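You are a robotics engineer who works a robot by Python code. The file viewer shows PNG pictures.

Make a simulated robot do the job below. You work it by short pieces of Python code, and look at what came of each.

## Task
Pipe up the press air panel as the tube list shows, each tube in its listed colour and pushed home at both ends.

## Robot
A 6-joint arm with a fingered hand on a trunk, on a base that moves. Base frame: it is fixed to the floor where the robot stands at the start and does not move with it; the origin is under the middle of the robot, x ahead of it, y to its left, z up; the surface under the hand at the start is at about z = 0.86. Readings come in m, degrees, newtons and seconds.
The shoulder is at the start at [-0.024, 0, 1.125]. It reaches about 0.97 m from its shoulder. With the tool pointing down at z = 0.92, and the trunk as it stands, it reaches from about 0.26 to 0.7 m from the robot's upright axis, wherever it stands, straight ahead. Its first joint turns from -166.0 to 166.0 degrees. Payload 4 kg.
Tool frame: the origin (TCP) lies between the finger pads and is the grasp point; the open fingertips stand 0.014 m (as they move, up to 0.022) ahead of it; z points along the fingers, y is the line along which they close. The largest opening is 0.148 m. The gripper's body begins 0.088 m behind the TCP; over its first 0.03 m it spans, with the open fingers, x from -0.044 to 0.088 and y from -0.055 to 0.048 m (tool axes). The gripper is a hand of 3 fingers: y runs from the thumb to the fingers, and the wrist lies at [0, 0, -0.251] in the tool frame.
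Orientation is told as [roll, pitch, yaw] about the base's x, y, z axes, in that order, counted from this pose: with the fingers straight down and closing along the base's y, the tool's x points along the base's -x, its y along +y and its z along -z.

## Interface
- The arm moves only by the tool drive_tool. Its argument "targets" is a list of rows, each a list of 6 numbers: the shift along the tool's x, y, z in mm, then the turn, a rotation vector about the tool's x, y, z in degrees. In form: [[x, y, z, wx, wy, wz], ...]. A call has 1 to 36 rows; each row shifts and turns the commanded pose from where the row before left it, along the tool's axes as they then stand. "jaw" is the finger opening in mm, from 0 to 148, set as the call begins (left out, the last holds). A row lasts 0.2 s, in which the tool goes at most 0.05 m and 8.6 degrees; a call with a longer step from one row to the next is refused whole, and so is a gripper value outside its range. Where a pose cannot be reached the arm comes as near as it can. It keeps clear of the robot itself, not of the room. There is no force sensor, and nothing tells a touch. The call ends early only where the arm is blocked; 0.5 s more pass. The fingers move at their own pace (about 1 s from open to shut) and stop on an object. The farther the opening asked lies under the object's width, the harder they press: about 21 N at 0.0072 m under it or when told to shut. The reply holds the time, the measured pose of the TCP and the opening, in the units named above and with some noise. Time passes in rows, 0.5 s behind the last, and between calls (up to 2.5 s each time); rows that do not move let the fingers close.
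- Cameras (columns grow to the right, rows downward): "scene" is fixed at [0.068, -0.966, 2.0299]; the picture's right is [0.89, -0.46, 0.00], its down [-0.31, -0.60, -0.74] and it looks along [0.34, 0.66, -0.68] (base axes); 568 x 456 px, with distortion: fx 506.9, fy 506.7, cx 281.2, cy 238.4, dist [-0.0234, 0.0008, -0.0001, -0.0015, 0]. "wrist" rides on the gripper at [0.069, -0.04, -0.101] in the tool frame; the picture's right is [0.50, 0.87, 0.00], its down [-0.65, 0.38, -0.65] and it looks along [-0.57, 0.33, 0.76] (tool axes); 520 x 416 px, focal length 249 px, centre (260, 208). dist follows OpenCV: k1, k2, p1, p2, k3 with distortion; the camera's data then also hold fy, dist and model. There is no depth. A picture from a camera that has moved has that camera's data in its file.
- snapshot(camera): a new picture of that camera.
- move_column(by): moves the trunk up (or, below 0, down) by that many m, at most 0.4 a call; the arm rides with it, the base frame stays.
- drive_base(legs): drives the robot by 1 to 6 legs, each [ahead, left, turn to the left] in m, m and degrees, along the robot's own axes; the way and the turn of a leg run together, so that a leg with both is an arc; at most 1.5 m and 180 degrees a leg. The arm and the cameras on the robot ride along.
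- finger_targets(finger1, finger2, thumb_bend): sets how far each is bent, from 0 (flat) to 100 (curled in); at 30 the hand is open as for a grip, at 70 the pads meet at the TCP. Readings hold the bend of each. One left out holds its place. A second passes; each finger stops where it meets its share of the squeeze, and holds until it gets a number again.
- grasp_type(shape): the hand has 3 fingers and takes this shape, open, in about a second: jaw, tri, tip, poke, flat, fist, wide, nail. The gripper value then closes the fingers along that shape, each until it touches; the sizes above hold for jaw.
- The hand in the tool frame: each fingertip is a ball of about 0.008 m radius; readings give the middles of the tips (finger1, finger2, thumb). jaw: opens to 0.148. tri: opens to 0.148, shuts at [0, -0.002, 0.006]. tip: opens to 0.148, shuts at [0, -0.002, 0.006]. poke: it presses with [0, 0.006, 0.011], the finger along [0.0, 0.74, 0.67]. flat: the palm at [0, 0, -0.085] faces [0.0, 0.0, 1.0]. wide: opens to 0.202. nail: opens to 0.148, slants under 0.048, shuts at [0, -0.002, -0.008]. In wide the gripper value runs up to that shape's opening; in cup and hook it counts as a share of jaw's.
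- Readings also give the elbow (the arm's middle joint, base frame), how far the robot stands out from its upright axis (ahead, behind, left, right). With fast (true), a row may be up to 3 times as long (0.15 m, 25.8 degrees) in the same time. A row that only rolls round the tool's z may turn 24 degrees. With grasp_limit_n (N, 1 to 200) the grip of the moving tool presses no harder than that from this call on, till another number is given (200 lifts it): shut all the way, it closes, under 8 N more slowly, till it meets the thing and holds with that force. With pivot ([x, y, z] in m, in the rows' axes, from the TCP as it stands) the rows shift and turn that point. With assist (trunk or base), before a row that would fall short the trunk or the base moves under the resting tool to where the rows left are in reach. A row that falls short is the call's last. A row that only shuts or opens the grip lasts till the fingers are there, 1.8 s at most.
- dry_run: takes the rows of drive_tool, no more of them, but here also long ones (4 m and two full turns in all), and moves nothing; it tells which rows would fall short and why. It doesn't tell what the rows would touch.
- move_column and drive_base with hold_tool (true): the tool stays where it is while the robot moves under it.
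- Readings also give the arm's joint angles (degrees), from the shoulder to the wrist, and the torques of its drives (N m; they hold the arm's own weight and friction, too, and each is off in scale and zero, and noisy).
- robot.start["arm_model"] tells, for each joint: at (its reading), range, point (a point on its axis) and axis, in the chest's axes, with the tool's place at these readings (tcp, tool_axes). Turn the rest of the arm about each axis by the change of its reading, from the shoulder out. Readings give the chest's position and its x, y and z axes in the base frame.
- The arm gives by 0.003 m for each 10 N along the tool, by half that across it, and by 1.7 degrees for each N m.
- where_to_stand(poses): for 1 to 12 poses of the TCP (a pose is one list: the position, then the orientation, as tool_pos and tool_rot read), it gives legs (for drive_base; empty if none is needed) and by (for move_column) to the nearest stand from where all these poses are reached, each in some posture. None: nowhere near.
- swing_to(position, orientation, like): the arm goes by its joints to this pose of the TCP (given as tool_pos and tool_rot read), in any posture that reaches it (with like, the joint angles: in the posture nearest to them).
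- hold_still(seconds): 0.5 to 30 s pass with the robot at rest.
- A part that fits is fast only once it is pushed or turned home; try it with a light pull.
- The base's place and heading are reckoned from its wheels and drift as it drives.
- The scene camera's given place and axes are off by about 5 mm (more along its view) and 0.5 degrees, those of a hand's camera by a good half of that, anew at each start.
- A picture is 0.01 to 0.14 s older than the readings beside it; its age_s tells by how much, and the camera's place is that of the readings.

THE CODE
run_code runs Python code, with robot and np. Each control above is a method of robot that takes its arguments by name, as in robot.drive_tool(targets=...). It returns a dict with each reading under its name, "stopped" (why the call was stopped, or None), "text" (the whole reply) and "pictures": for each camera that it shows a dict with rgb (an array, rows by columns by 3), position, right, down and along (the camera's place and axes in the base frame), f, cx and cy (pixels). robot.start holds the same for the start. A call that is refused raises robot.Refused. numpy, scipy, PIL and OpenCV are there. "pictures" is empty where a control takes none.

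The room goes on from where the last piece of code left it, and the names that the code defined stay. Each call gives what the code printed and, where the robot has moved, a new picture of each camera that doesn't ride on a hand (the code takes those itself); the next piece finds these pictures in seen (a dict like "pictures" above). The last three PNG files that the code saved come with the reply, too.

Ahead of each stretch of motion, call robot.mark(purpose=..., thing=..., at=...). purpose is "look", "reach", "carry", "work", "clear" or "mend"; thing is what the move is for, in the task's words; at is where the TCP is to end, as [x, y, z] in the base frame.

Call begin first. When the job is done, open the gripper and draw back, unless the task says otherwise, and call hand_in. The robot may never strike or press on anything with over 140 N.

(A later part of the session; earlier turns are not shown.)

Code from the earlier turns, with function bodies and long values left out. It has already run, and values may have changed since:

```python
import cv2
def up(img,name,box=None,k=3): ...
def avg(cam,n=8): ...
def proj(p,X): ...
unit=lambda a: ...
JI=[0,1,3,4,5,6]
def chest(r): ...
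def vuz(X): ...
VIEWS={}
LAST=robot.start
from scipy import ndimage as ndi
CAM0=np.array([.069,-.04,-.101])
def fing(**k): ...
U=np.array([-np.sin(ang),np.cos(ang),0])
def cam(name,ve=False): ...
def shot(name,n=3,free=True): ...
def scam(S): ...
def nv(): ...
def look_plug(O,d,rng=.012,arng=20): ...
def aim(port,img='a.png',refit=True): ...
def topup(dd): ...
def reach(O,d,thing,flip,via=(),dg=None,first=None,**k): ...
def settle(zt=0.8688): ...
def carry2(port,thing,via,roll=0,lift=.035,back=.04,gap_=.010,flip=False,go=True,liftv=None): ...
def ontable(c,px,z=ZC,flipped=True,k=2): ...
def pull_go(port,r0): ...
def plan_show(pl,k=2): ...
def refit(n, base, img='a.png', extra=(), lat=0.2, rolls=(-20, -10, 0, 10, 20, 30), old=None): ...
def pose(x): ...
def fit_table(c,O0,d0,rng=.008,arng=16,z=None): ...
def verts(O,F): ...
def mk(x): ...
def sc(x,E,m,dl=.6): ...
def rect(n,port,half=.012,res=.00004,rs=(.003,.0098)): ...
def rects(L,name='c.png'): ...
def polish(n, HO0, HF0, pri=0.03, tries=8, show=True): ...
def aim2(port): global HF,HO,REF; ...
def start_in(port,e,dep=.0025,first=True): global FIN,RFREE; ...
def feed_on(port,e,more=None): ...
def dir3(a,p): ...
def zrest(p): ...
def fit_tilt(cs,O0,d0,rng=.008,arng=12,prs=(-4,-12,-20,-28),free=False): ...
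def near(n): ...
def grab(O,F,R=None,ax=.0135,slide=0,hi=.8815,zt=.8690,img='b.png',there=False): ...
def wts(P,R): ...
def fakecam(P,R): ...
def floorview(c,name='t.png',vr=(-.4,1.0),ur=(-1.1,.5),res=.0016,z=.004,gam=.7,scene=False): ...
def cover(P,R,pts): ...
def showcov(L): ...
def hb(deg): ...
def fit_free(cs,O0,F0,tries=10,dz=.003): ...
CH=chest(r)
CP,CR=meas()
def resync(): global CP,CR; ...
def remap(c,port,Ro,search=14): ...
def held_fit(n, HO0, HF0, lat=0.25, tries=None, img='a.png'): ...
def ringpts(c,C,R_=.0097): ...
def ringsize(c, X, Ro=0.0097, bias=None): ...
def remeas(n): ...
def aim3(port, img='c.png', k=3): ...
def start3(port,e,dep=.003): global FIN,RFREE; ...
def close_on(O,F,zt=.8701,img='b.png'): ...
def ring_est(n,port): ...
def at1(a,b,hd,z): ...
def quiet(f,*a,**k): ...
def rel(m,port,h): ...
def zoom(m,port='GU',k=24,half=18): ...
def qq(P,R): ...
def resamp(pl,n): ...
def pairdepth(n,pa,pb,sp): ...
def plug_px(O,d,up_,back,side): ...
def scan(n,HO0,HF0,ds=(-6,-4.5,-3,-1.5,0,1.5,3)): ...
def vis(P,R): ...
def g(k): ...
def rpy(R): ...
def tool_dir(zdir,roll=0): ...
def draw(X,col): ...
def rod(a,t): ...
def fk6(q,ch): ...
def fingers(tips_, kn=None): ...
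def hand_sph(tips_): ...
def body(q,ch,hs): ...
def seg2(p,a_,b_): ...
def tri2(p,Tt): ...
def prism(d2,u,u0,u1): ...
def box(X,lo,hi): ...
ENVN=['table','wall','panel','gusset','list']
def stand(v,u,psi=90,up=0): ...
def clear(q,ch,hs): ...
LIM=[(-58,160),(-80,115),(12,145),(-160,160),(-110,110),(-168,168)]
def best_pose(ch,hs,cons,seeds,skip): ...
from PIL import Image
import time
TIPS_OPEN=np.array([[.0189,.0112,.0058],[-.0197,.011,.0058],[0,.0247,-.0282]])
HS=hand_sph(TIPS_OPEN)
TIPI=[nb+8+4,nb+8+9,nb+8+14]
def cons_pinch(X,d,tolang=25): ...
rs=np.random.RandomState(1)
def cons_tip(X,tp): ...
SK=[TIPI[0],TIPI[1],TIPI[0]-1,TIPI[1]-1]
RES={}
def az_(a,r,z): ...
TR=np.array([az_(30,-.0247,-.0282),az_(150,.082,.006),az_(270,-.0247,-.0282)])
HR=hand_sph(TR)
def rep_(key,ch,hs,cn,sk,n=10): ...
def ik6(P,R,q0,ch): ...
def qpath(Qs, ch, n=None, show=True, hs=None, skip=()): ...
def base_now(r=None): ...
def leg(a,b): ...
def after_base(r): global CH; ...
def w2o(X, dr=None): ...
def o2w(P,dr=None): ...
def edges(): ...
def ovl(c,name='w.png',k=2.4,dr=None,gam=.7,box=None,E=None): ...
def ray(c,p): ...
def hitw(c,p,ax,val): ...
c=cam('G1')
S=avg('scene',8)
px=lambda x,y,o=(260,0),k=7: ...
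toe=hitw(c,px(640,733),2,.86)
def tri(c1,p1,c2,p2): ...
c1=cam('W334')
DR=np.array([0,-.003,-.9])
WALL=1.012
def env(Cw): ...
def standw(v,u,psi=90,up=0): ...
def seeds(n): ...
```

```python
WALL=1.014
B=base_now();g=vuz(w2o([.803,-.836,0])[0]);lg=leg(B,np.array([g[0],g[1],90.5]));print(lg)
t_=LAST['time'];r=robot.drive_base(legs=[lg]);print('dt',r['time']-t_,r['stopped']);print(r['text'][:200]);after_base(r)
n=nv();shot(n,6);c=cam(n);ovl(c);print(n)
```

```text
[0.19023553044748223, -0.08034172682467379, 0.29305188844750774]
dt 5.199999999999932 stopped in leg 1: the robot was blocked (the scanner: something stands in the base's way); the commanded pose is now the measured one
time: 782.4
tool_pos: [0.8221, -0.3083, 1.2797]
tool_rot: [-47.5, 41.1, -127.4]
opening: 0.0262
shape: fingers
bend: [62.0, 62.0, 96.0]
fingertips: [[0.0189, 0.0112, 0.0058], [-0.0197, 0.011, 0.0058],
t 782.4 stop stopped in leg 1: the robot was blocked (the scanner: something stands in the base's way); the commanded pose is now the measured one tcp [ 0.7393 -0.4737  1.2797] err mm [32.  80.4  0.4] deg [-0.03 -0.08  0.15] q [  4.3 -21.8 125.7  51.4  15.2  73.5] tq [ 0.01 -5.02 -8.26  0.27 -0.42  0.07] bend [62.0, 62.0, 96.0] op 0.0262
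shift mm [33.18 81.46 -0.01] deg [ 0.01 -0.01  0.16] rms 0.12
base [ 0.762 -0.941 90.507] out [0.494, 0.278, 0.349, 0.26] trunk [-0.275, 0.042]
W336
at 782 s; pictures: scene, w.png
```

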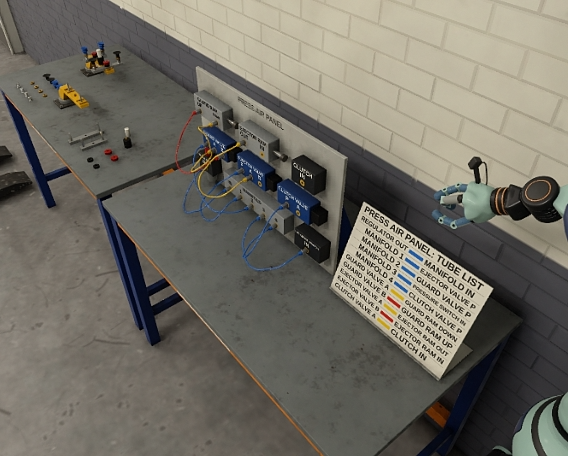

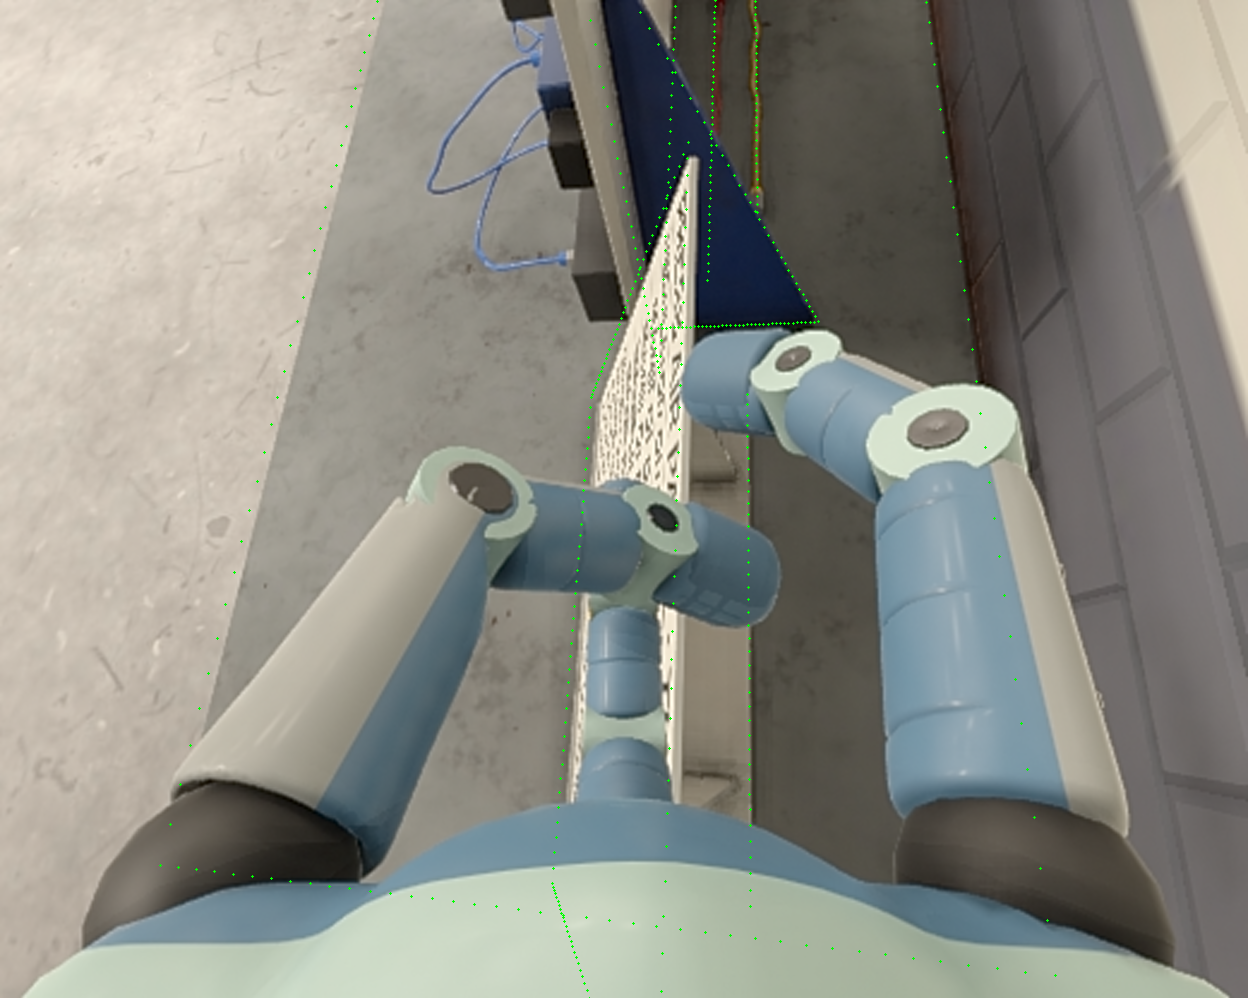

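```python
print(o2w(np.array([*LAST['robot x, y, heading'][:2],0])))
for p in((735,475),(738,776)): print('strut',hitw(c,px(*p,(0,0),2.4),2,.864).round(3))
def env(Cw):
    X=o2w(Cw);p=X[:,[0,2]];t2=tri2(p,[(.64,.86),(.78,.86),(.715,1.05)])
    lst=np.min([prism(seg2(p,np.array((.632,.86)),np.array((.746,1.150)))-.004,X[:,1],-.675,-.25),prism(t2,X[:,1],-.36,-.345),prism(t2,X[:,1],-.58,-.565)],0)
    return np.stack([box(X,(.27,-.70,.76),(.995,.59,.86)),WALL-X[:,0],box(X,(.688,-.219,.86),(.702,.51,1.30)),prism(tri2(p,[(.70,.86),(.853,.86),(.70,1.21)]),X[:,1],-.166,-.155),lst],1)
LIM[2]=(10,145)
TWI=TR.copy();TWI[1]=az_(150,.109,-.012);HW=hand_sph(TWI)
def seeds(n): return [[rs.uniform(5,15),rs.uniform(55,85),rs.uniform(12,60),q4,rs.uniform(20,70),np.clip(170-q4+rs.uniform(-40,40),-165,165)] for q4 in rs.uniform(20,130,n)]
t0=time.time();S2=[TIPI[1],TIPI[1]-1]
for (v0,u0) in [(.758,-.944),(.81,-.944)]:
  for up_ in (0,-.08,-.16):
    ch=standw(v0,u0,90,up_)
    rep_((v0,u0,up_,'red rake'),ch,HR,cons_tip(w2o((.730,-.115,.870))[0],TR[1]),S2,5)
    rep_((v0,u0,up_,'red wide'),ch,HW,cons_tip(w2o((.730,-.115,.870))[0],TWI[1]),S2,5)
    rep_((v0,u0,up_,'yel rake'),ch,HR,cons_tip(w2o((.781,-.035,.870))[0],TR[1]),S2,5)
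    rep_((v0,u0,up_,'yel wide'),ch,HW,cons_tip(w2o((.781,-.035,.870))[0],TWI[1]),S2,5)
```

```text
[[ 0.7577 -0.9444  0.    ]]
strut [ 0.775 -0.331  0.864]
strut [ 0.778 -0.588  0.864]
(0.758, -0.944, 0, 'red rake') [(-10.0, [7, 65, 53, 54, 16, 166])] [(29, 'table'), (29, 'gusset'), (33, 'gusset'), (34, 'gusset'), (41, 'gusset')] 1
(0.758, -0.944, 0, 'red wide') [(-11.1, [7, 66, 58, 147, 9, 62])] [(29, 'gusset'), (33, 'gusset'), (34, 'gusset')] 2
(0.758, -0.944, 0, 'yel rake') [(-6.4, [8, 88, 12, 91, 10, 87])] [(21, 'gusset'), (23, 'gusset')] 4
(0.758, -0.944, 0, 'yel wide') [(-0.1, [7, 89, 12, 17, -4, 168])] [(21, 'gusset')] 6
(0.758, -0.944, -0.08, 'red rake') [(-12.6, [6, 52, 63, 53, 12, 168])] [(2, 'list'), (11, 'list'), (34, 'gusset')] 7
(0.758, -0.944, -0.08, 'red wide') [(-11.1, [11, 66, 55, 137, 68, -6])] [(33, 'gusset'), (34, 'gusset'), (39, 'gusset')] 8
(0.758, -0.944, -0.08, 'yel rake') [(6.4, [10, 80, 12, 72, 20, 104])] [(23, 'gusset')] 8
(0.758, -0.944, -0.08, 'yel wide') [(16.9, [10, 81, 13, 96, 11, 86])] [(2, 'list'), (21, 'gusset')] 9
(0.758, -0.944, -0.16, 'red rake') [(-10.8, [9, 47, 57, 57, 24, 155])] [(2, 'list'), (29, 'table'), (29, 'gusset'), (33, 'gusset'), (34, 'gusset')] 10
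(0.758, -0.944, -0.16, 'red wide') [(-11.1, [12, 55, 61, 137, 66, -2])] [(5, 'table'), (33, 'gusset'), (34, 'gusset'), (39, 'gusset')] 11
(0.758, -0.944, -0.16, 'yel rake') [(11.4, [12, 73, 12, 74, 26, 107])] [(23, 'gusset')] 13
(0.758, -0.944, -0.16, 'yel wide') [(19.0, [11, 67, 26, 114, 18, 63])] [(2, 'list'), (21, 'gusset'), (34, 'table')] 15
(0.81, -0.944, 0, 'red rake') [(-13.8, [5, 83, 11, 24, 58, -131])] [(23, 'gusset'), (33, 'gusset'), (39, 'gusset')] 16
(0.81, -0.944, 0, 'red wide') [(-16.3, [8, 87, 12, 73, 30, 109])] [(23, 'gusset')] 17
(0.81, -0.944, 0, 'yel rake') [(-0.5, [5, 88, 12, 88, 9, 87])] [(21, 'gusset'), (23, 'gusset')] 18
(0.81, -0.944, 0, 'yel wide') [(6.2, [4, 89, 12, 16, -4, 168])] [(21, 'gusset')] 19
(0.81, -0.944, -0.08, 'red rake') [(-12.5, [4, 56, 56, 51, 20, 168])] [(29, 'table'), (29, 'gusset'), (33, 'gusset')] 20
(0.81, -0.944, -0.08, 'red wide') [(-11.4, [9, 79, 12, 70, 37, 111])] [(23, 'gusset')] 21
(0.81, -0.944, -0.08, 'yel rake') [(12.4, [7, 80, 12, 74, 20, 104])] [(23, 'gusset')] 22
(0.81, -0.944, -0.08, 'yel wide') [(22.8, [6, 80, 12, 75, 10, 103])] [(21, 'gusset'), (34, 'table')] 24
(0.81, -0.944, -0.16, 'red rake') [(-19.2, [11, 73, 12, 73, 50, 113])] [(23, 'gusset')] 25
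(0.81, -0.944, -0.16, 'red wide') [(-6.4, [10, 74, 11, 72, 92, -63])] [(31, 'table'), (33, 'gusset'), (34, 'gusset'), (39, 'table')] 26
(0.81, -0.944, -0.16, 'yel rake') [(17.4, [8, 72, 12, 64, 25, 118])] [(23, 'gusset'), (34, 'table')] 28
(0.81, -0.944, -0.16, 'yel wide') [(25.7, [6, 71, 12, 46, 15, 127])] [(21, 'gusset'), (34, 'table')] 29
at 782 s; pictures: none, as the robot has not moved
```

```python
def cons_line(v_,z_,u0,u1,tp):
    def f(P,R):
        X=o2w(P+R@tp)[0];return np.array([X[0]-v_,X[2]-z_])*20,np.array([X[1]-u0,u1-X[1]])*20
    return f
def seeds(n):
    q1=SQ1
    return [[q1+rs.uniform(5,15),rs.uniform(55,85),rs.uniform(12,60),q4,rs.uniform(20,70),np.clip(170-q4+rs.uniform(-40,40),-165,165)] for q4 in rs.uniform(20,130,n)]
t0=time.time()
for (v0,u0,psi) in [(.758,-.944,90),(.735,-.944,180),(.758,-.90,90)]:
  SQ1=psi-90
  for up_ in (-.06,-.12,-.18):
    ch=standw(v0,u0,psi,up_)
    for nm,hs,tp in(('open',HR,TR[1]),('wide',HW,TWI[1])):
        rep_((psi,u0,up_,nm,'tube'),ch,hs,cons_line(.743,.873,-.085,.05,tp),S2,5)
        rep_((psi,u0,up_,nm,'plug'),ch,hs,cons_line(.742,.882,-.115,-.095,tp),S2,5)
```

```text
(90, -0.944, -0.06, 'open', 'tube') [(-12.8, [10, 81, 12, 68, 27, 109])] [(21, 'gusset'), (23, 'gusset')] 1
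(90, -0.944, -0.06, 'open', 'plug') [(-8.5, [6, 56, 69, 160, 22, 47])] [(2, 'list'), (11, 'list'), (29, 'gusset'), (33, 'gusset'), (34, 'gusset')] 2
(90, -0.944, -0.06, 'wide', 'tube') [(-1.3, [9, 81, 12, 72, 21, 105])] [(21, 'gusset'), (23, 'gusset')] 3
(90, -0.944, -0.06, 'wide', 'plug') [(-0.6, [13, 80, 12, 72, 37, 111])] [(23, 'gusset'), (32, 'gusset')] 4
(90, -0.944, -0.12, 'open', 'tube') [(-8.6, [11, 76, 12, 71, 31, 110])] [(21, 'gusset'), (23, 'gusset')] 6
(90, -0.944, -0.12, 'open', 'plug') [(-9.4, [14, 75, 12, 71, 45, 113])] [(23, 'gusset'), (32, 'gusset')] 7
(90, -0.944, -0.12, 'wide', 'tube') [(3.1, [11, 76, 12, 74, 25, 107])] [(21, 'gusset'), (23, 'gusset')] 8
(90, -0.944, -0.12, 'wide', 'plug') [(1.0, [14, 75, 12, 73, 41, 111])] [(23, 'gusset'), (32, 'gusset')] 9
(90, -0.944, -0.18, 'open', 'tube') [(-8.8, [9, 49, 64, 118, 58, -61])] [(28, 'gusset'), (29, 'gusset'), (33, 'gusset'), (39, 'panel'), (39, 'gusset')] 11
(90, -0.944, -0.18, 'open', 'plug') [(-8.4, [9, 47, 74, 159, 44, 34])] [(2, 'list'), (5, 'table'), (28, 'gusset'), (33, 'gusset'), (34, 'gusset')] 12
(90, -0.944, -0.18, 'wide', 'tube') [(-7.2, [14, 68, 27, 91, 83, -62])] [(5, 'table'), (32, 'gusset'), (33, 'gusset')] 14
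(90, -0.944, -0.18, 'wide', 'plug') [(1.5, [15, 70, 12, 74, 44, 112])] [(23, 'gusset'), (32, 'gusset')] 14
(180, -0.944, -0.06, 'open', 'tube') [(0.9, [100, 91, 12, 74, 34, 110])] [(21, 'gusset'), (23, 'gusset')] 15
(180, -0.944, -0.06, 'open', 'plug') [(-4.7, [103, 91, 12, 75, 48, 113])] [(23, 'gusset'), (32, 'gusset')] 17
(180, -0.944, -0.06, 'wide', 'tube') [(12.1, [100, 91, 12, 77, 29, 108])] [(21, 'gusset'), (23, 'gusset')] 17
(180, -0.944, -0.06, 'wide', 'plug') [(8.1, [102, 90, 12, 73, 38, 111])] [(23, 'gusset')] 19
(180, -0.944, -0.12, 'open', 'tube') [(3.1, [99, 87, 13, 80, 28, 104])] [(20, 'gusset'), (21, 'gusset')] 20
(180, -0.944, -0.12, 'open', 'plug') [(-4.1, [104, 87, 12, 78, 52, 113])] [(23, 'gusset'), (32, 'gusset')] 21
(180, -0.944, -0.12, 'wide', 'tube') [(13.8, [102, 88, 12, 80, 32, 109])] [(21, 'gusset'), (23, 'gusset')] 23
(180, -0.944, -0.12, 'wide', 'plug') [(8.7, [103, 87, 12, 77, 42, 111])] [(23, 'gusset')] 25
(180, -0.944, -0.18, 'open', 'tube') [(2.1, [102, 85, 13, 84, 34, 108])] [(2, 'list'), (21, 'gusset')] 25
(180, -0.944, -0.18, 'open', 'plug') [(-10.4, [104, 67, 56, 118, 73, -22])] [(22, 'gusset'), (23, 'gusset'), (28, 'gusset'), (32, 'gusset'), (33, 'gusset'), (39, 'gusset')] 26
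(180, -0.944, -0.18, 'wide', 'tube') [(12.5, [103, 83, 18, 94, 35, 99])] [(2, 'list'), (21, 'gusset'), (23, 'gusset')] 28
(180, -0.944, -0.18, 'wide', 'plug') [(7.7, [105, 84, 12, 81, 44, 111])] [(23, 'gusset')] 29
(90, -0.9, -0.06, 'open', 'tube') [(17.3, [11, 80, 12, 66, 32, 109])] [(20, 'gusset'), (21, 'gusset')] 30
(90, -0.9, -0.06, 'open', 'plug') [(4.0, [14, 79, 12, 64, 51, 113])] [(23, 'gusset')] 31
(90, -0.9, -0.06, 'wide', 'tube') [(26.8, [11, 80, 12, 69, 29, 108])] [(20, 'gusset'), (21, 'gusset')] 33
(90, -0.9, -0.06, 'wide', 'plug') [(18.0, [13, 78, 12, 62, 43, 113])] [(23, 'gusset')] 34
(90, -0.9, -0.12, 'open', 'tube') [(21.3, [12, 75, 12, 69, 36, 109])] [(20, 'gusset'), (21, 'gusset')] 35
(90, -0.9, -0.12, 'open', 'plug') [(5.8, [15, 74, 12, 67, 55, 113])] [(23, 'gusset')] 37
(90, -0.9, -0.12, 'wide', 'tube') [(29.7, [12, 72, 17, 68, 32, 106])] [(2, 'list'), (20, 'gusset'), (21, 'gusset'), (34, 'table')] 38
(90, -0.9, -0.12, 'wide', 'plug') [(19.7, [14, 73, 12, 66, 47, 113])] [(23, 'gusset')] 39
(90, -0.9, -0.18, 'open', 'tube') [(-81.9, [1, 75, 52, 160, 79, 168])] [(15, 'table'), (16, 'table')] 40
(90, -0.9, -0.18, 'open', 'plug') [(5.9, [16, 69, 12, 71, 58, 113])] [(23, 'gusset')] 41
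(90, -0.9, -0.18, 'wide', 'tube') [(28.1, [13, 65, 20, 70, 38, 106])] [(2, 'list'), (21, 'gusset'), (34, 'table')] 42
(90, -0.9, -0.18, 'wide', 'plug') [(19.8, [15, 68, 12, 68, 50, 114])] [(5, 'wall'), (23, 'gusset')] 44
at 782 s; pictures: none, as the robot has not moved
```

```python
t_=LAST['time'];r=robot.drive_base(legs=[[.055,.008,0]]);print('dt',r['time']-t_,r['stopped']);after_base(r)
print(o2w(np.array([*LAST['robot x, y, heading'][:2],0])))
n=nv();shot(n,6);c=cam(n);ovl(c);print(n)
```

```text
dt 1.5 None
t 783.9 stop None tcp [ 0.7324 -0.4195  1.2795] err mm [-8.1 53.1  0.2] deg [-0.04 -0.07 -0.01] q [  4.3 -21.8 125.7  51.4  15.2  73.5] tq [ 0.34 -5.12 -8.07  0.21 -0.37  0.15] bend [62.0, 62.0, 96.0] op 0.0262
shift mm [-8.13 54.55  0.02] deg [-0.01  0.01 -0.  ] rms 0.15
base [ 0.751 -0.883 90.507] out [0.493, 0.278, 0.349, 0.26] trunk [-0.275, 0.042]
[[ 0.7481 -0.886   0.    ]]
W337
at 784 s; pictures: scene, w.png
```

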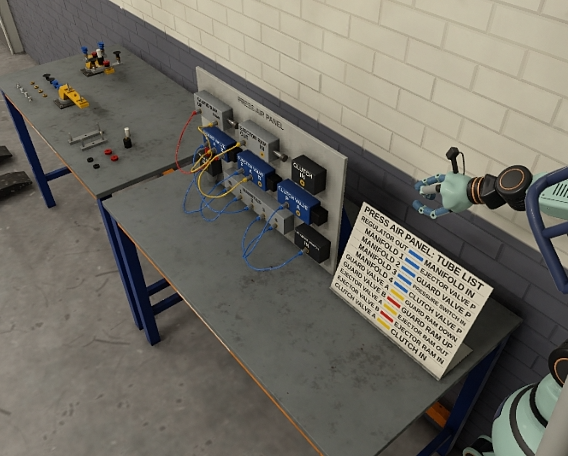

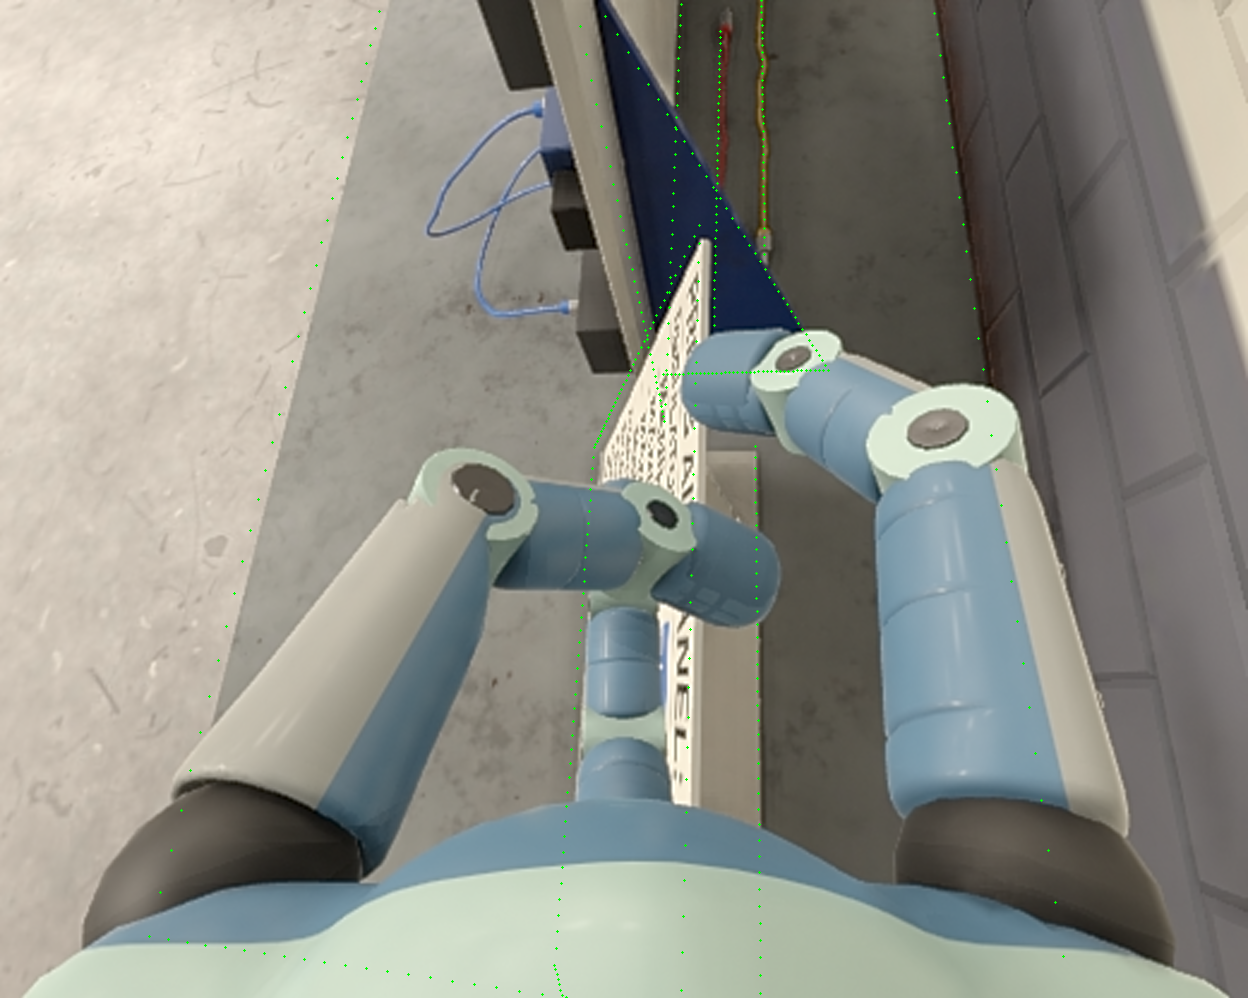

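```python
def edge_pts(c,a,b,n=25,w=5,sign=0):
    # strongest edge across the model line a-b (true coordinates) in picture c
    g=ndi.gaussian_filter(np.log(np.asarray(c['rgb'],float)+8),(.6,.6,0));X=np.linspace(a,b,n);p=proj(c,w2o(X));d=unit(p[-1]-p[0]);nn=np.array([-d[1],d[0]]);out=[]
    for x,q in zip(X,p):
        s=np.arange(-w,w+.01,.25);pp=q+s[:,None]*nn
        if pp.min()<1 or pp[:,0].max()>c['rgb'].shape[1]-2 or pp[:,1].max()>c['rgb'].shape[0]-2: continue
        pr=np.stack([ndi.map_coordinates(g[...,k],pp[:,::-1].T,order=3) for k in range(3)],1);gr=np.linalg.norm(np.gradient(pr,axis=0),axis=1);i=gr.argmax()
        if 1<i<len(s)-2: out.append((x,pp[i],nn))
    return out
c=cam('W337')
EE={'front':edge_pts(c,(.27,-.45,.86),(.27,.25,.86)),'back':edge_pts(c,(.995,-.18,.86),(.995,.25,.86)),'gus':edge_pts(c,(.835,-.16,.90),(.71,-.16,1.187),w=3),'foot':edge_pts(c,(.787,-.52,.865),(.787,-.42,.865),8,w=3)}
for k,e in EE.items():
    if k=='gus': X=np.array([hitw(c,p,1,-.157) for _,p,_ in e]);f=np.polyfit(X[:,2],X[:,0],1);print(k,np.polyval(f,[.86,1.0,1.2]).round(4),np.std(np.polyval(f,X[:,2])-X[:,0]).round(4))
    else: X=np.array([hitw(c,p,2,.86) for _,p,_ in e]);print(k,X[::4,:2].round(3).tolist())
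up((c['rgb']/255)**.5*255,'a.png',(240,0,360,140),8)
```

```text
front [[0.28, -0.452], [0.28, -0.335], [0.281, -0.219], [0.28, -0.103], [0.282, 0.013], [0.282, 0.129], [0.282, 0.245]]
back [[1.001, -0.179], [0.998, -0.108], [0.998, -0.036], [0.998, 0.035], [0.997, 0.107], [0.997, 0.178], [0.997, 0.25]]
gus [0.8508 0.7891 0.701 ] 0.0014
foot [[0.789, -0.52], [0.789, -0.463]]
at 784 s; pictures: a.png
```

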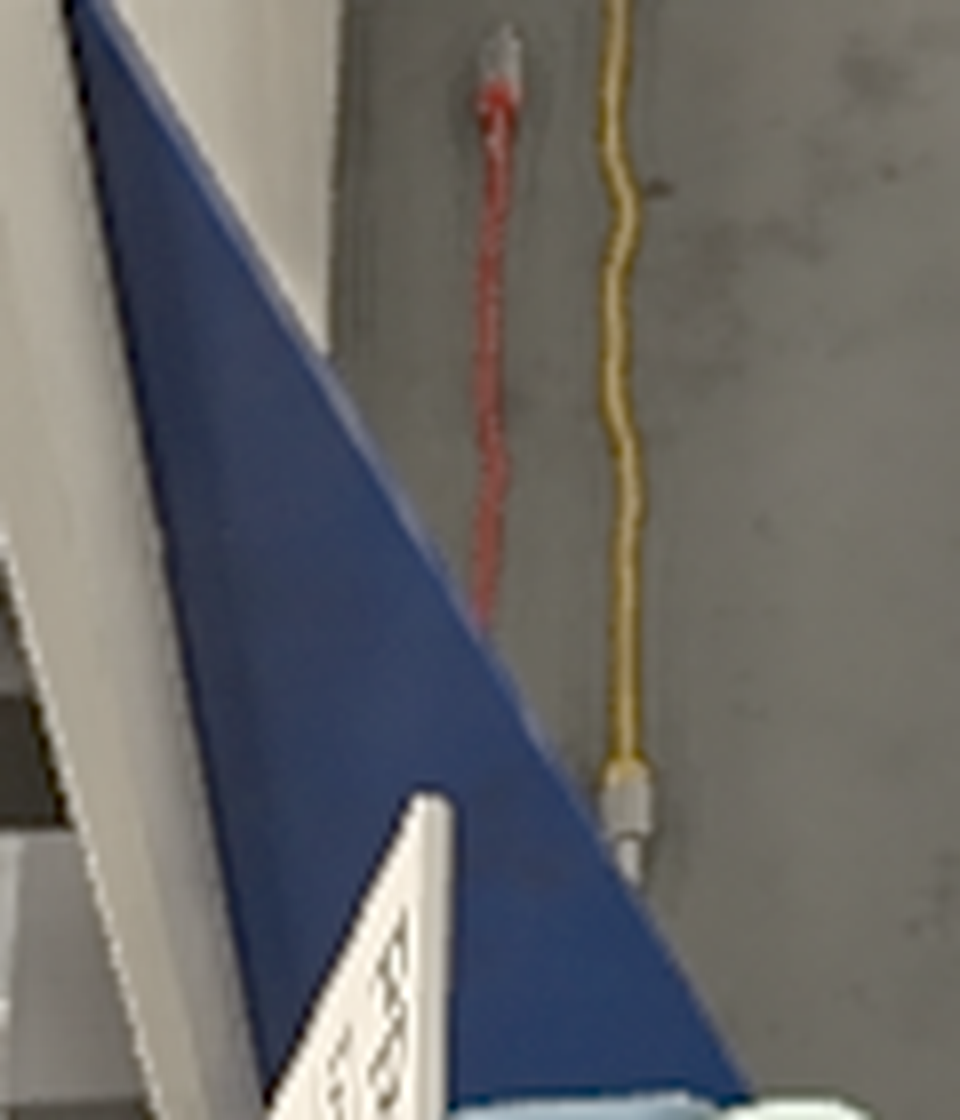

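```python
q8=lambda x,y:px(x,y,(240,0),8)
print('list top',hitw(c,q8(452,805),1,-.25).round(3),hitw(c,q8(452,805),2,1.152).round(3),hitw(c,q8(448,1100),2,1.152).round(3),hitw(c,px(700,800,(0,0),2.4),2,1.152).round(3))
print('yellow',hitw(c,q8(627,835),2,.8677).round(4),hitw(c,q8(627,762),2,.8677).round(4),'red',[hitw(c,q8(*p),2,.863).round(3) for p in((484,620),(492,480),(490,300),(497,110))])
c2=cam('W333');print('from before',[hitw(c2,p,2,.8677).round(4) for p in []])
def env(Cw):
    X=o2w(Cw);p=X[:,[0,2]];t2=tri2(p,[(.64,.86),(.78,.86),(.715,1.05)])
    lst=np.min([prism(seg2(p,np.array((.636,.86)),np.array((.749,1.150)))-.004,X[:,1],-.675,-.25),prism(t2,X[:,1],-.34,-.325),prism(t2,X[:,1],-.595,-.58)],0)
    return np.stack([box(X,(.27,-.70,.76),(.995,.59,.86)),WALL-X[:,0],box(X,(.688,-.219,.86),(.702,.51,1.30)),prism(tri2(p,[(.70,.86),(.852,.86),(.70,1.207)]),X[:,1],-.166,-.155),lst],1)
SQ1=0;t0=time.time();Bw=o2w(np.array([*LAST['robot x, y, heading'][:2],0]))[0];psi=base_now()[2]+DR[2]
ch=standw(Bw[0],Bw[1],psi,0);print(ch[0]-CH[0],np.abs(ch[1]-CH[1]).max())
for up_ in (-.06,-.10,-.14,-.18):
    ch=standw(Bw[0],Bw[1],psi,up_)
    rep_((up_,'yel pinch'),ch,HS,cons_pinch(w2o((.799,-.028,.869))[0],U,30),SK,5)
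    rep_((up_,'yel pinch out'),ch,HS,cons_pinch(w2o((.85,-.028,.869))[0],U,20),SK,5)
    rep_((up_,'red pinch out'),ch,HS,cons_pinch(w2o((.87,-.10,.869))[0],U,20),SK,5)
    rep_((up_,'red open'),ch,HR,cons_line(.735,.870,-.085,-.06,TR[1]),S2,5)
    rep_((up_,'red wide'),ch,HW,cons_line(.735,.870,-.085,-.06,TWI[1]),S2,5)
```

```text
list top [ 0.751 -0.25   1.142] [ 0.751 -0.258  1.152] [ 0.751 -0.308  1.152] [ 0.75  -0.508  1.152]
yellow [ 0.7976 -0.0295  0.8677] [ 0.798  -0.0017  0.8677] red [array([0.753, 0.064, 0.863]), array([0.755, 0.123, 0.863]), array([0.754, 0.205, 0.863]), array([0.756, 0.297, 0.863])]
from before []
[-0.0005  0.0036  0.0004] 0.0032432413965425844
(-0.06, 'yel pinch') [(9.7, [11, 78, 12, 46, 47, 123])] [(21, 'gusset'), (23, 'gusset'), (29, 'table')] 1
(-0.06, 'yel pinch out') [(15.2, [11, 77, 10, 27, 44, 140])] [(9, 'list'), (34, 'table'), (41, 'table')] 2
(-0.06, 'red pinch out') [(10.4, [11, 73, 11, 13, 64, 168])] [(9, 'list'), (33, 'gusset')] 3
(-0.06, 'red open') [(16.5, [12, 79, 12, 59, 45, 113])] [(21, 'gusset'), (23, 'gusset')] 4
(-0.06, 'red wide') [(25.0, [13, 79, 15, 73, 41, 99])] [(9, 'list'), (21, 'gusset'), (23, 'gusset'), (36, 'panel')] 5
(-0.1, 'yel pinch') [(10.7, [11, 73, 12, 43, 50, 127])] [(21, 'gusset'), (23, 'gusset'), (29, 'table')] 6
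(-0.1, 'yel pinch out') [(16.9, [9, 72, 10, 15, 47, 155])] [(9, 'list'), (34, 'table'), (41, 'table')] 7
(-0.1, 'red pinch out') [(10.1, [12, 68, 13, 13, 65, 168])] [(33, 'gusset')] 8
(-0.1, 'red open') [(18.4, [13, 75, 12, 61, 48, 113])] [(21, 'gusset'), (23, 'gusset')] 8
(-0.1, 'red wide') [(25.0, [13, 72, 18, 73, 44, 92])] [(21, 'gusset'), (23, 'gusset'), (36, 'panel')] 10
(-0.14, 'yel pinch') [(10.7, [11, 69, 12, 41, 52, 129])] [(21, 'gusset'), (23, 'gusset'), (29, 'table')] 11
(-0.14, 'yel pinch out') [(16.9, [9, 66, 15, 13, 47, 159])] [(2, 'list'), (11, 'list'), (34, 'table'), (41, 'table')] 11
(-0.14, 'red pinch out') [(-6.6, [14, 42, 86, 150, 39, 22])] [(29, 'table'), (33, 'gusset'), (34, 'table'), (34, 'gusset')] 12
(-0.14, 'red open') [(19.0, [13, 71, 12, 60, 50, 114])] [(21, 'gusset'), (23, 'gusset')] 14
(-0.14, 'red wide') [(25.0, [12, 66, 20, 52, 43, 123])] [(21, 'gusset'), (23, 'gusset'), (36, 'panel')] 15
(-0.18, 'yel pinch') [(9.8, [12, 65, 12, 41, 54, 132])] [(21, 'gusset'), (23, 'gusset'), (29, 'table')] 17
(-0.18, 'yel pinch out') [(15.7, [10, 59, 20, 17, 46, 154])] [(11, 'list'), (34, 'table'), (41, 'table')] 18
(-0.18, 'red pinch out') [(10.6, [9, 60, 11, 3, 70, -168])] [(23, 'gusset'), (32, 'gusset')] 19
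(-0.18, 'red open') [(18.5, [14, 68, 12, 63, 52, 113])] [(21, 'gusset'), (23, 'gusset')] 20
(-0.18, 'red wide') [(-25.1, [10, 42, 82, 160, 36, 47])] [(2, 'list'), (23, 'gusset'), (27, 'table')] 21
at 784 s; pictures: none, as the robot has not moved
```

```python
TR=np.array([TIPS_OPEN[0],az_(150,.082,.006),TIPS_OPEN[2]]);HR=hand_sph(TR)
LIM[2]=(22,145);ch=standw(Bw[0],Bw[1],psi,-.10);t0=time.time()
for u_ in(-.105,-.095,-.08):
    rep_((u_,'red open'),ch,HR,cons_line(.738,.870,u_-.001,u_+.001,TR[1]),S2,5)
    q=RES[(u_,'red open')][0][1];P,R,p,a=fk6(q,ch);print('   tcp',o2w(P)[0].round(3),'z',vuz(R[:,2]).round(2),'cam',o2w(P+R@CAM0)[0].round(3),'wrist',o2w(p[4])[0].round(3),'elbow',o2w(p[2])[0].round(3))
for v_ in(.78,.82,.87):
    rep_((v_,'red open'),ch,HR,cons_line(v_,.870,-.101,-.099,TR[1]),S2,5)
for X in((.87,-.10),(.89,-.10),(.89,-.07),(.85,-.03),(.88,-.01),(.80,-.02)):
    rep_((X,'pinch'),ch,HS,cons_pinch(w2o((*X,.869))[0],U,25),SK,5)
    q=RES[(X,'pinch')][0][1];P,R,p,a=fk6(q,ch);print('   z',vuz(R[:,2]).round(2),'x',vuz(R[:,0]).round(2))
```

```text
(-0.105, 'red open') [(-8.7, [11, 51, 82, 141, 68, -18])] [(2, 'list'), (10, 'list'), (33, 'gusset'), (34, 'gusset'), (39, 'gusset')] 1
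   tcp [ 0.767 -0.108  0.947] z [-0.42  0.9   0.11] cam [ 0.833 -0.197  1.011] wrist [ 0.869 -0.335  0.919] elbow [ 0.813 -0.566  1.172]
(-0.095, 'red open') [(4.3, [14, 70, 22, 63, 53, 108])] [(23, 'gusset')] 2
   tcp [ 0.792 -0.039  0.897] z [-0.55  0.66 -0.5 ] cam [ 0.897 -0.049  0.972] wrist [ 0.928 -0.208  1.023] elbow [ 0.841 -0.542  1.055]
(-0.08, 'red open') [(-12.1, [11, 56, 75, 134, 74, -45])] [(2, 'list'), (5, 'table'), (27, 'gusset'), (32, 'gusset'), (39, 'gusset')] 3
   tcp [ 0.733 -0.109  0.947] z [-0.56  0.81  0.18] cam [ 0.78  -0.214  1.005] wrist [ 0.871 -0.313  0.902] elbow [ 0.814 -0.556  1.145]
(0.78, 'red open') [(18.2, [13, 65, 22, 42, 51, 107])] [(9, 'list'), (23, 'gusset'), (33, 'gusset')] 5
(0.82, 'red open') [(20.3, [14, 64, 22, 23, 51, 145])] [(9, 'list'), (31, 'table'), (34, 'gusset')] 6
(0.87, 'red open') [(23.6, [15, 63, 22, 44, 61, 40])] [(5, 'wall'), (9, 'list'), (37, 'gusset')] 6
((0.87, -0.1), 'pinch') [(-6.6, [14, 48, 85, 152, 42, 19])] [(10, 'list'), (29, 'table'), (33, 'gusset'), (34, 'table'), (34, 'gusset')] 7
   z [-0.09  0.97 -0.24] x [1.   0.09 0.  ]
((0.89, -0.1), 'pinch') [(14.5, [15, 64, 22, 25, 61, 133])] [(5, 'wall'), (34, 'gusset')] 8
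   z [-0.21  0.47 -0.85] x [0.91 0.42 0.01]
((0.89, -0.07), 'pinch') [(21.0, [13, 65, 22, 20, 52, 141])] [(9, 'list'), (34, 'table'), (41, 'table')] 9
   z [-0.12  0.57 -0.82] x [0.95 0.3  0.07]
((0.85, -0.03), 'pinch') [(15.5, [11, 67, 22, 28, 42, 139])] [(9, 'list'), (34, 'table'), (41, 'table')] 10
   z [-0.17  0.69 -0.71] x [0.96 0.28 0.05]
((0.88, -0.01), 'pinch') [(13.1, [10, 68, 22, 14, 32, 161])] [(2, 'list'), (9, 'list'), (34, 'table'), (41, 'table')] 11
   z [ 0.01  0.75 -0.66] x [1.   0.02 0.03]
((0.8, -0.02), 'pinch') [(11.1, [11, 69, 22, 46, 42, 122])] [(21, 'gusset'), (29, 'table'), (41, 'table')] 12
   z [-0.34  0.71 -0.61] x [ 0.91  0.42 -0.02]
at 784 s; pictures: none, as the robot has not moved
```

```python
TWI=TR.copy();TWI[1]=az_(150,.109,-.012);HW=hand_sph(TWI)
GOOD=[[14,70,22,63,53,108],[13,65,22,42,51,107],[11,67,22,28,42,139],[13,65,22,20,52,141]]
def seeds(n): return [np.array(g)+[0,DQ2,0,0,0,0] for g in GOOD[:n]]
LIM[2]=(25,145);t0=time.time()
for up_ in (0,-.05,-.10):
    ch=standw(Bw[0],Bw[1],psi,up_);DQ2=(up_+.1)*100
    for u_ in(-.105,-.095):
        rep_((up_,u_,'wide'),ch,HW,cons_line(.736,.870,u_-.001,u_+.001,TWI[1]),S2,2)
    for X in((.89,-.10),(.86,-.02),(.80,-.02)):
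        rep_((up_,X,'pinch'),ch,HS,cons_pinch(w2o((*X,.869))[0],U,25),SK,3)
```

```text
(0, -0.105, 'wide') [(7.4, [14, 80, 25, 80, 42, 90])] [(9, 'list'), (23, 'gusset')] 0
(0, -0.095, 'wide') [(9.4, [14, 81, 25, 87, 41, 84])] [(9, 'list'), (23, 'gusset')] 1
(0, (0.89, -0.1), 'pinch') [(11.4, [17, 64, 49, 53, 34, 100])] [(5, 'wall'), (9, 'list'), (34, 'gusset')] 1
(0, (0.86, -0.02), 'pinch') [(7.1, [14, 80, 25, 67, 31, 99])] [(9, 'list'), (29, 'table'), (34, 'table'), (41, 'table')] 2
(0, (0.8, -0.02), 'pinch') [(1.1, [12, 81, 25, 77, 35, 92])] [(9, 'list'), (21, 'gusset'), (29, 'table')] 2
(-0.05, -0.105, 'wide') [(12.3, [13, 73, 25, 65, 43, 102])] [(9, 'list'), (23, 'gusset')] 2
(-0.05, -0.095, 'wide') [(15.6, [13, 74, 25, 73, 42, 96])] [(9, 'list'), (23, 'gusset')] 3
(-0.05, (0.89, -0.1), 'pinch') [(13.4, [15, 68, 25, 26, 55, 130])] [(5, 'wall'), (9, 'list')] 3
(-0.05, (0.86, -0.02), 'pinch') [(11.2, [13, 73, 25, 46, 33, 121])] [(9, 'list'), (34, 'table'), (41, 'table')] 3
(-0.05, (0.8, -0.02), 'pinch') [(7.0, [11, 74, 25, 58, 38, 110])] [(9, 'list'), (29, 'table')] 3
(-0.1, -0.105, 'wide') [(14.0, [14, 68, 25, 64, 47, 105])] [(23, 'gusset')] 4
(-0.1, -0.095, 'wide') [(18.0, [13, 68, 25, 63, 44, 105])] [(23, 'gusset')] 4
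(-0.1, (0.89, -0.1), 'pinch') [(15.6, [13, 62, 25, 15, 58, 165])] [(2, 'list'), (9, 'list'), (25, 'wall'), (34, 'gusset')] 4
(-0.1, (0.86, -0.02), 'pinch') [(13.9, [11, 66, 25, 27, 36, 143])] [(2, 'list'), (9, 'list'), (34, 'table'), (41, 'table')] 5
(-0.1, (0.8, -0.02), 'pinch') [(10.2, [11, 68, 25, 49, 41, 119])] [(21, 'gusset'), (29, 'table'), (41, 'table')] 5
at 784 s; pictures: none, as the robot has not moved
```

```python
qn=np.array(LAST['joint angles'])[JI]
HA=hand_sph([az_(a,.109,-.012) for a in(30,150,270)]);D=clear(qn,CH,HA)[0];print(dict(zip(ENVN,(D.min(0)*1000).round())))
assert D.min()>.02
robot.mark(purpose='reach',thing='red tube behind the panel',at=w2o((.79,-.06,.92))[0].tolist())
r=robot.grasp_type(shape='wide');print(r['fingertips'],r['bend'])
r=fing(finger1=62,thumb_bend=95);print(r['fingertips'],r['shape'])
r=robot.move_column(by=-.10,hold_tool=True);print(r['stopped']);after_base(r);print(r['chest position'],r['chest axes'])
n=nv();shot(n,6);c=cam(n);ovl(c);print(n)
```

```text
{'table': np.float64(278.0), 'wall': np.float64(169.0), 'panel': np.float64(191.0), 'gusset': np.float64(276.0), 'list': np.float64(37.0)}
[[0.0926, 0.0543, -0.0096], [-0.0937, 0.0543, -0.0098], [0.0004, -0.1016, -0.0076]] [7.0, 7.0, 1.0]
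t 786.2 stop None tcp [ 0.7323 -0.4182  1.2787] err mm [-0.  -0.1 -0.6] deg [-0.03 -0.08 -0.01] q [  4.3 -21.8 125.7  51.4  15.2  73.5] tq [-0.14 -4.67 -8.26  0.32 -0.47  0.06] bend [40.0, 4.0, 30.0] op 0.0811
tips [[-30.4, 53.6, 10.0], [-55.1, -95.6, -11.5], [48.1, -0.1, 14.1]] world [[0.7862, -0.3895, 1.292], [0.7237, -0.4857, 1.1911], [0.6915, -0.3967, 1.2982]]
[[0.0536, 0.0304, 0.01], [-0.0956, 0.0551, -0.0115], [-0.0001, -0.0481, 0.0141]] fingers
None
t 788.3 stop None tcp [ 0.7322 -0.4189  1.2792] err mm [-0.2 -0.8 -0.1] deg [-0.03 -0.08 -0.01] q [  4.8 -24.8 108.7  26.3  29.  100.6] tq [ 0.12 -5.2  -8.21  0.38 -0.81  0.07] bend [62.0, 4.0, 97.0] op 0.0313
shift mm [-0.54 -0.65  0.21] deg [ 0.02 -0.02 -0.01] rms 0.17
base [ 0.751 -0.883 90.507] out [0.493, 0.313, 0.349, 0.26] trunk [-0.175, 0.142]
[0.9348, -0.7758, 1.0304] [[-0.2111, 0.9594, -0.1872], [-0.9766, -0.2149, 0.0], [-0.0402, 0.1828, 0.9823]]
W338
at 788 s; pictures: scene, w.png
```

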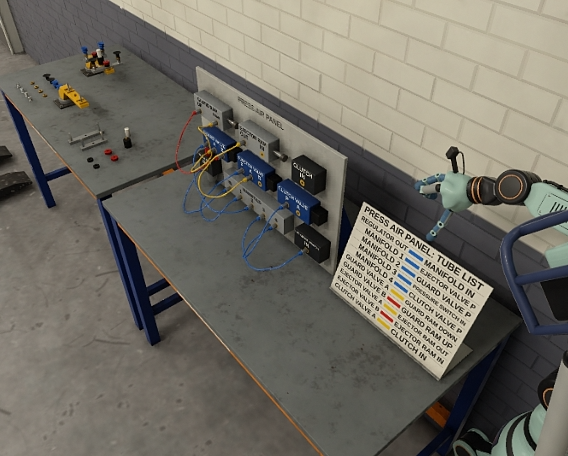

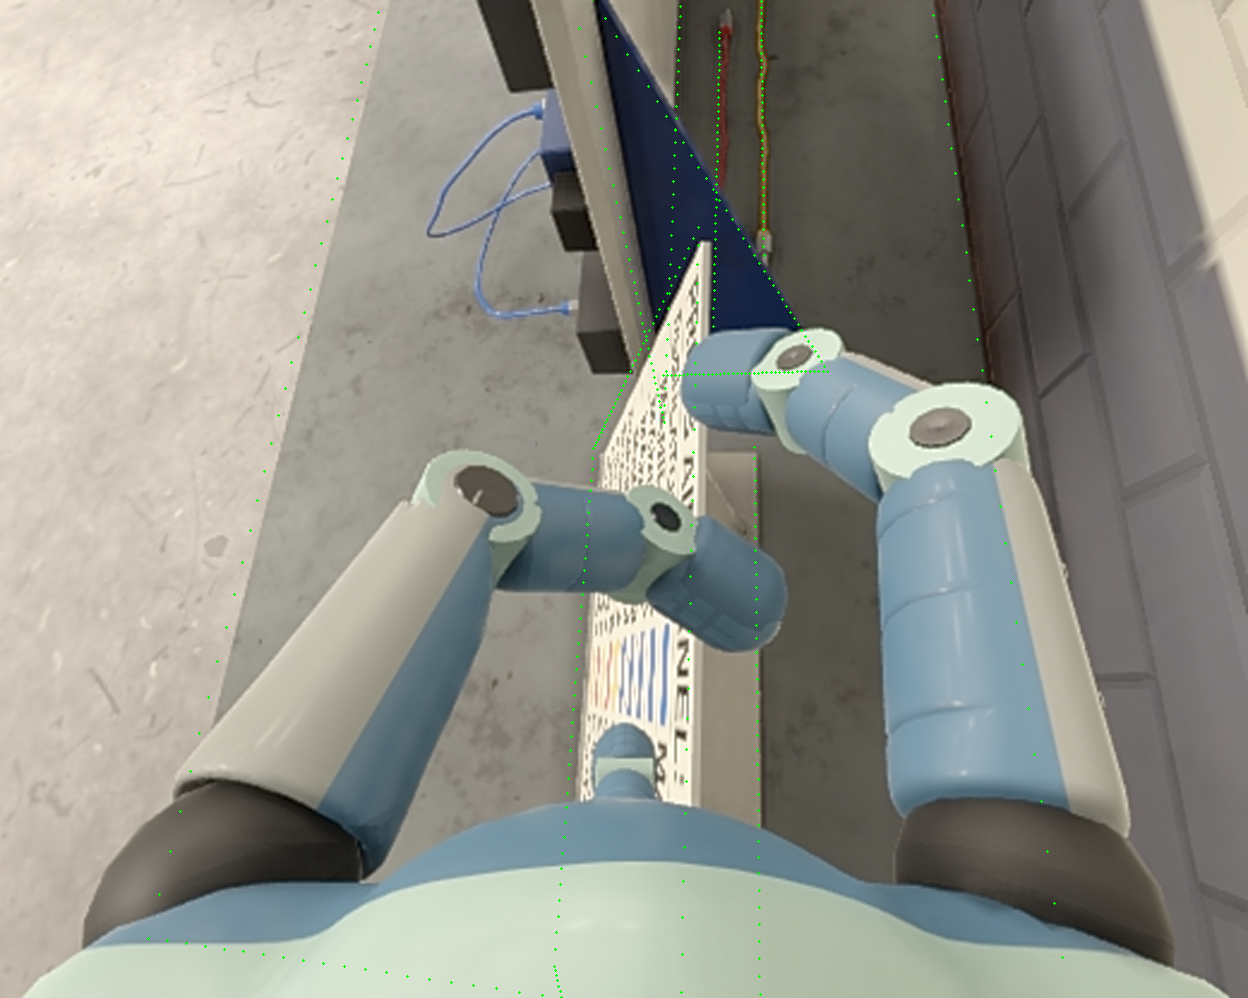

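```python
S=avg('scene',8);cs=scam(S);up((S['rgb']/255)**.7*255,'a.png',(405,135,545,250),9)
r=robot.dry_run(targets=[[0,0,0,0,0,0]]);
TWI=np.array(LAST['fingertips']);print(TWI);HW=hand_sph(TWI)
qn=np.array(LAST['joint angles'])[JI];P,R,p,a=fk6(qn,CH);print('fk err',vuz(P-CP)*1000,'shoulder',o2w(p[1])[0].round(4))
ch=CH;DQ2=0;t0=time.time()
for q3 in(25,16):
    LIM[2]=(q3,145)
    for u_ in(-.105,-.095):
        rep_((q3,u_,'wide'),ch,HW,cons_line(.736,.870,u_-.001,u_+.001,TWI[1]),S2,2)
    for X in((.89,-.10),(.86,-.02),(.80,-.02)):
        rep_((q3,X,'pinch'),ch,HS,cons_pinch(w2o((*X,.869))[0],U,25),SK,3)
print([k for k in VIEWS if VIEWS[k]['r'].get('trunk travel left (down, up)',[0,0])[1]>.06][:40])
seen_=set()
for k in VIEWS:
    r=VIEWS[k]['r'];t=r.get('trunk travel left (down, up)')
    if t and round(t[1],2) not in seen_:
        seen_.add(round(t[1],2));x,y,h=r['robot x, y, heading'];f=np.array([np.cos(np.radians(h)),np.sin(np.radians(h)),0]);cc=chest(r);print(t,round((cc[0]+cc[1][:,0]*.03-[x,y,0])@f,4),round(np.degrees(np.arcsin(-cc[1][2,0])),1))
```

```text
[[ 0.02    0.011   0.0065]
 [-0.0956  0.0551 -0.0115]
 [ 0.0001  0.0258 -0.034 ]]
fk err [0.4426 0.0869 0.3683] shoulder [ 0.7478 -0.9279  1.0248]
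(25, -0.105, 'wide') [(5.2, [13, 69, 25, 71, 42, 103])] [(23, 'gusset')] 0
(25, -0.095, 'wide') [(8.2, [13, 68, 25, 70, 39, 103])] [(23, 'gusset')] 1
(25, (0.89, -0.1), 'pinch') [(13.7, [12, 62, 25, 15, 52, 168])] [(2, 'list'), (34, 'gusset')] 1
(25, (0.86, -0.02), 'pinch') [(10.4, [9, 67, 25, 26, 27, 149])] [(2, 'list'), (34, 'table'), (41, 'table')] 1
(25, (0.8, -0.02), 'pinch') [(-2.0, [11, 70, 25, 70, 36, 105])] [(21, 'gusset'), (29, 'table')] 2
(16, -0.105, 'wide') [(7.1, [13, 73, 16, 65, 45, 110])] [(23, 'gusset')] 2
(16, -0.095, 'wide') [(10.2, [13, 72, 16, 64, 42, 110])] [(23, 'gusset')] 2
(16, (0.89, -0.1), 'pinch') [(13.8, [13, 65, 20, 15, 55, 168])] [(34, 'gusset')] 2
(16, (0.86, -0.02), 'pinch') [(11.9, [8, 70, 16, 11, 32, 165])] [(2, 'list'), (34, 'table'), (41, 'table')] 3
(16, (0.8, -0.02), 'pinch') [(0.7, [11, 74, 16, 61, 39, 113])] [(21, 'gusset'), (29, 'table')] 3
Traceback (most recent call last):
  File "code387", line 12, in <module>
    print([k for k in VIEWS if VIEWS[k]['r'].get('trunk travel left (down, up)',[0,0])[1]>.06][:40])
                               ~~~~~~~~^^^^^
KeyError: 'r'
at 788 s; pictures: scene, a.png
```

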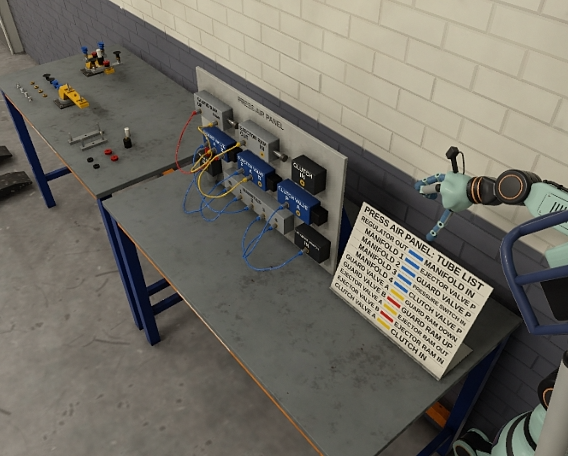

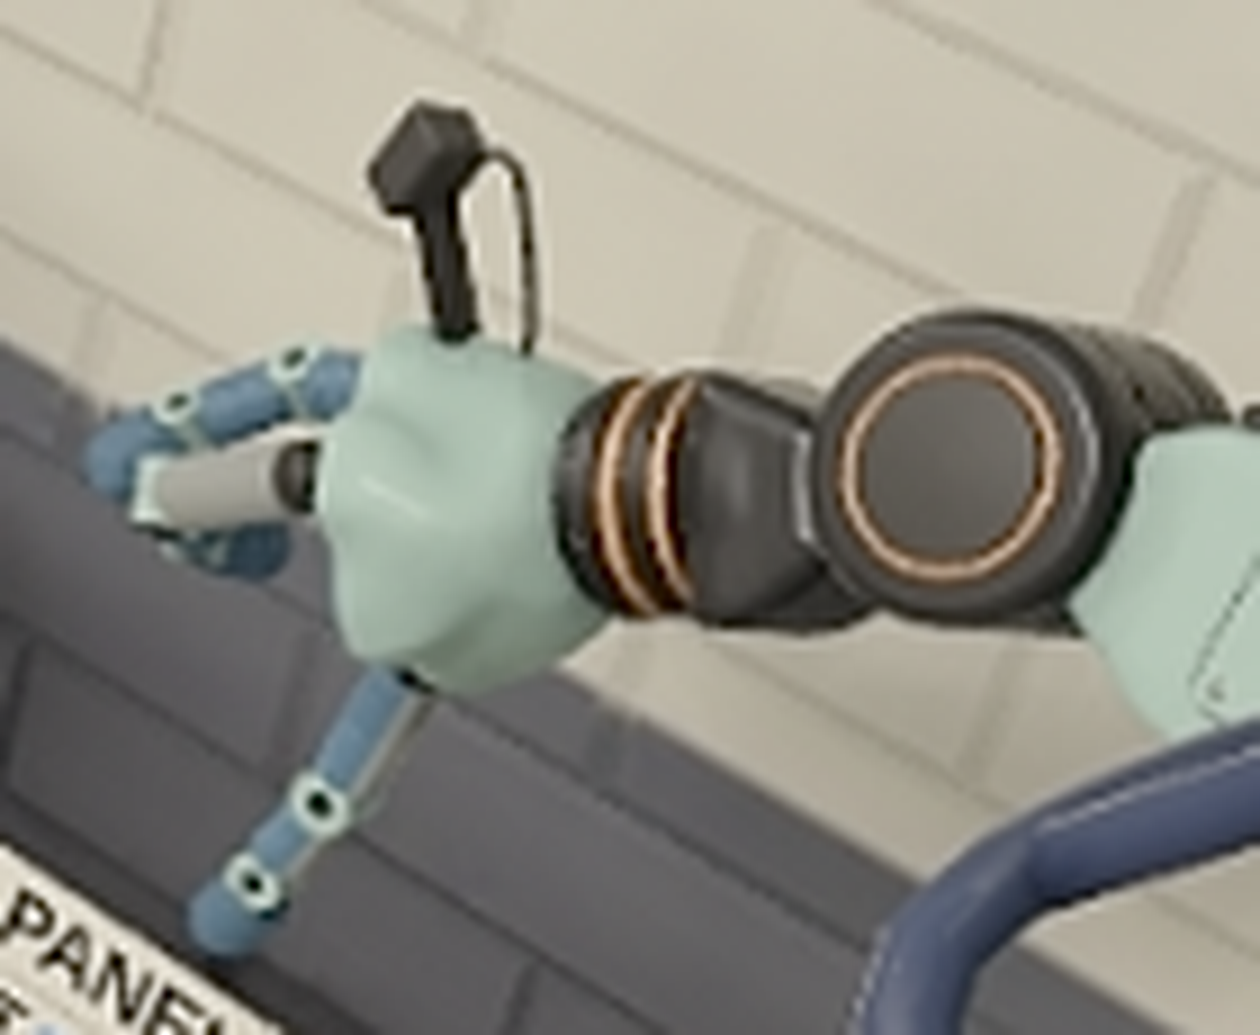

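```python
def ovl_body(cs,q,hs,box,k=7,name='a.png'):
    C,rr,P,R=body(q,CH,hs);C=w2o(o2w(C),np.zeros(3))
    im=cv2.resize(((cs['rgb']/255)**.7*255).astype(np.float32),None,fx=k,fy=k,interpolation=cv2.INTER_CUBIC).clip(0,255).astype(np.uint8).copy()
    for X,r_ in zip(C,rr):
        p=(proj(cs,X)[0]+.5)*k;cv2.circle(im,(int(p[0]),int(p[1])),int(r_*cs['f']/((X-cs['position'])@cs['along'])*k),(255,255,0),1)
    Image.fromarray(im).crop([int(b*k) for b in box]).save(name)
ovl_body(cs,qn,HW,(400,130,568,255))
```

```text
at 788 s; pictures: a.png
```

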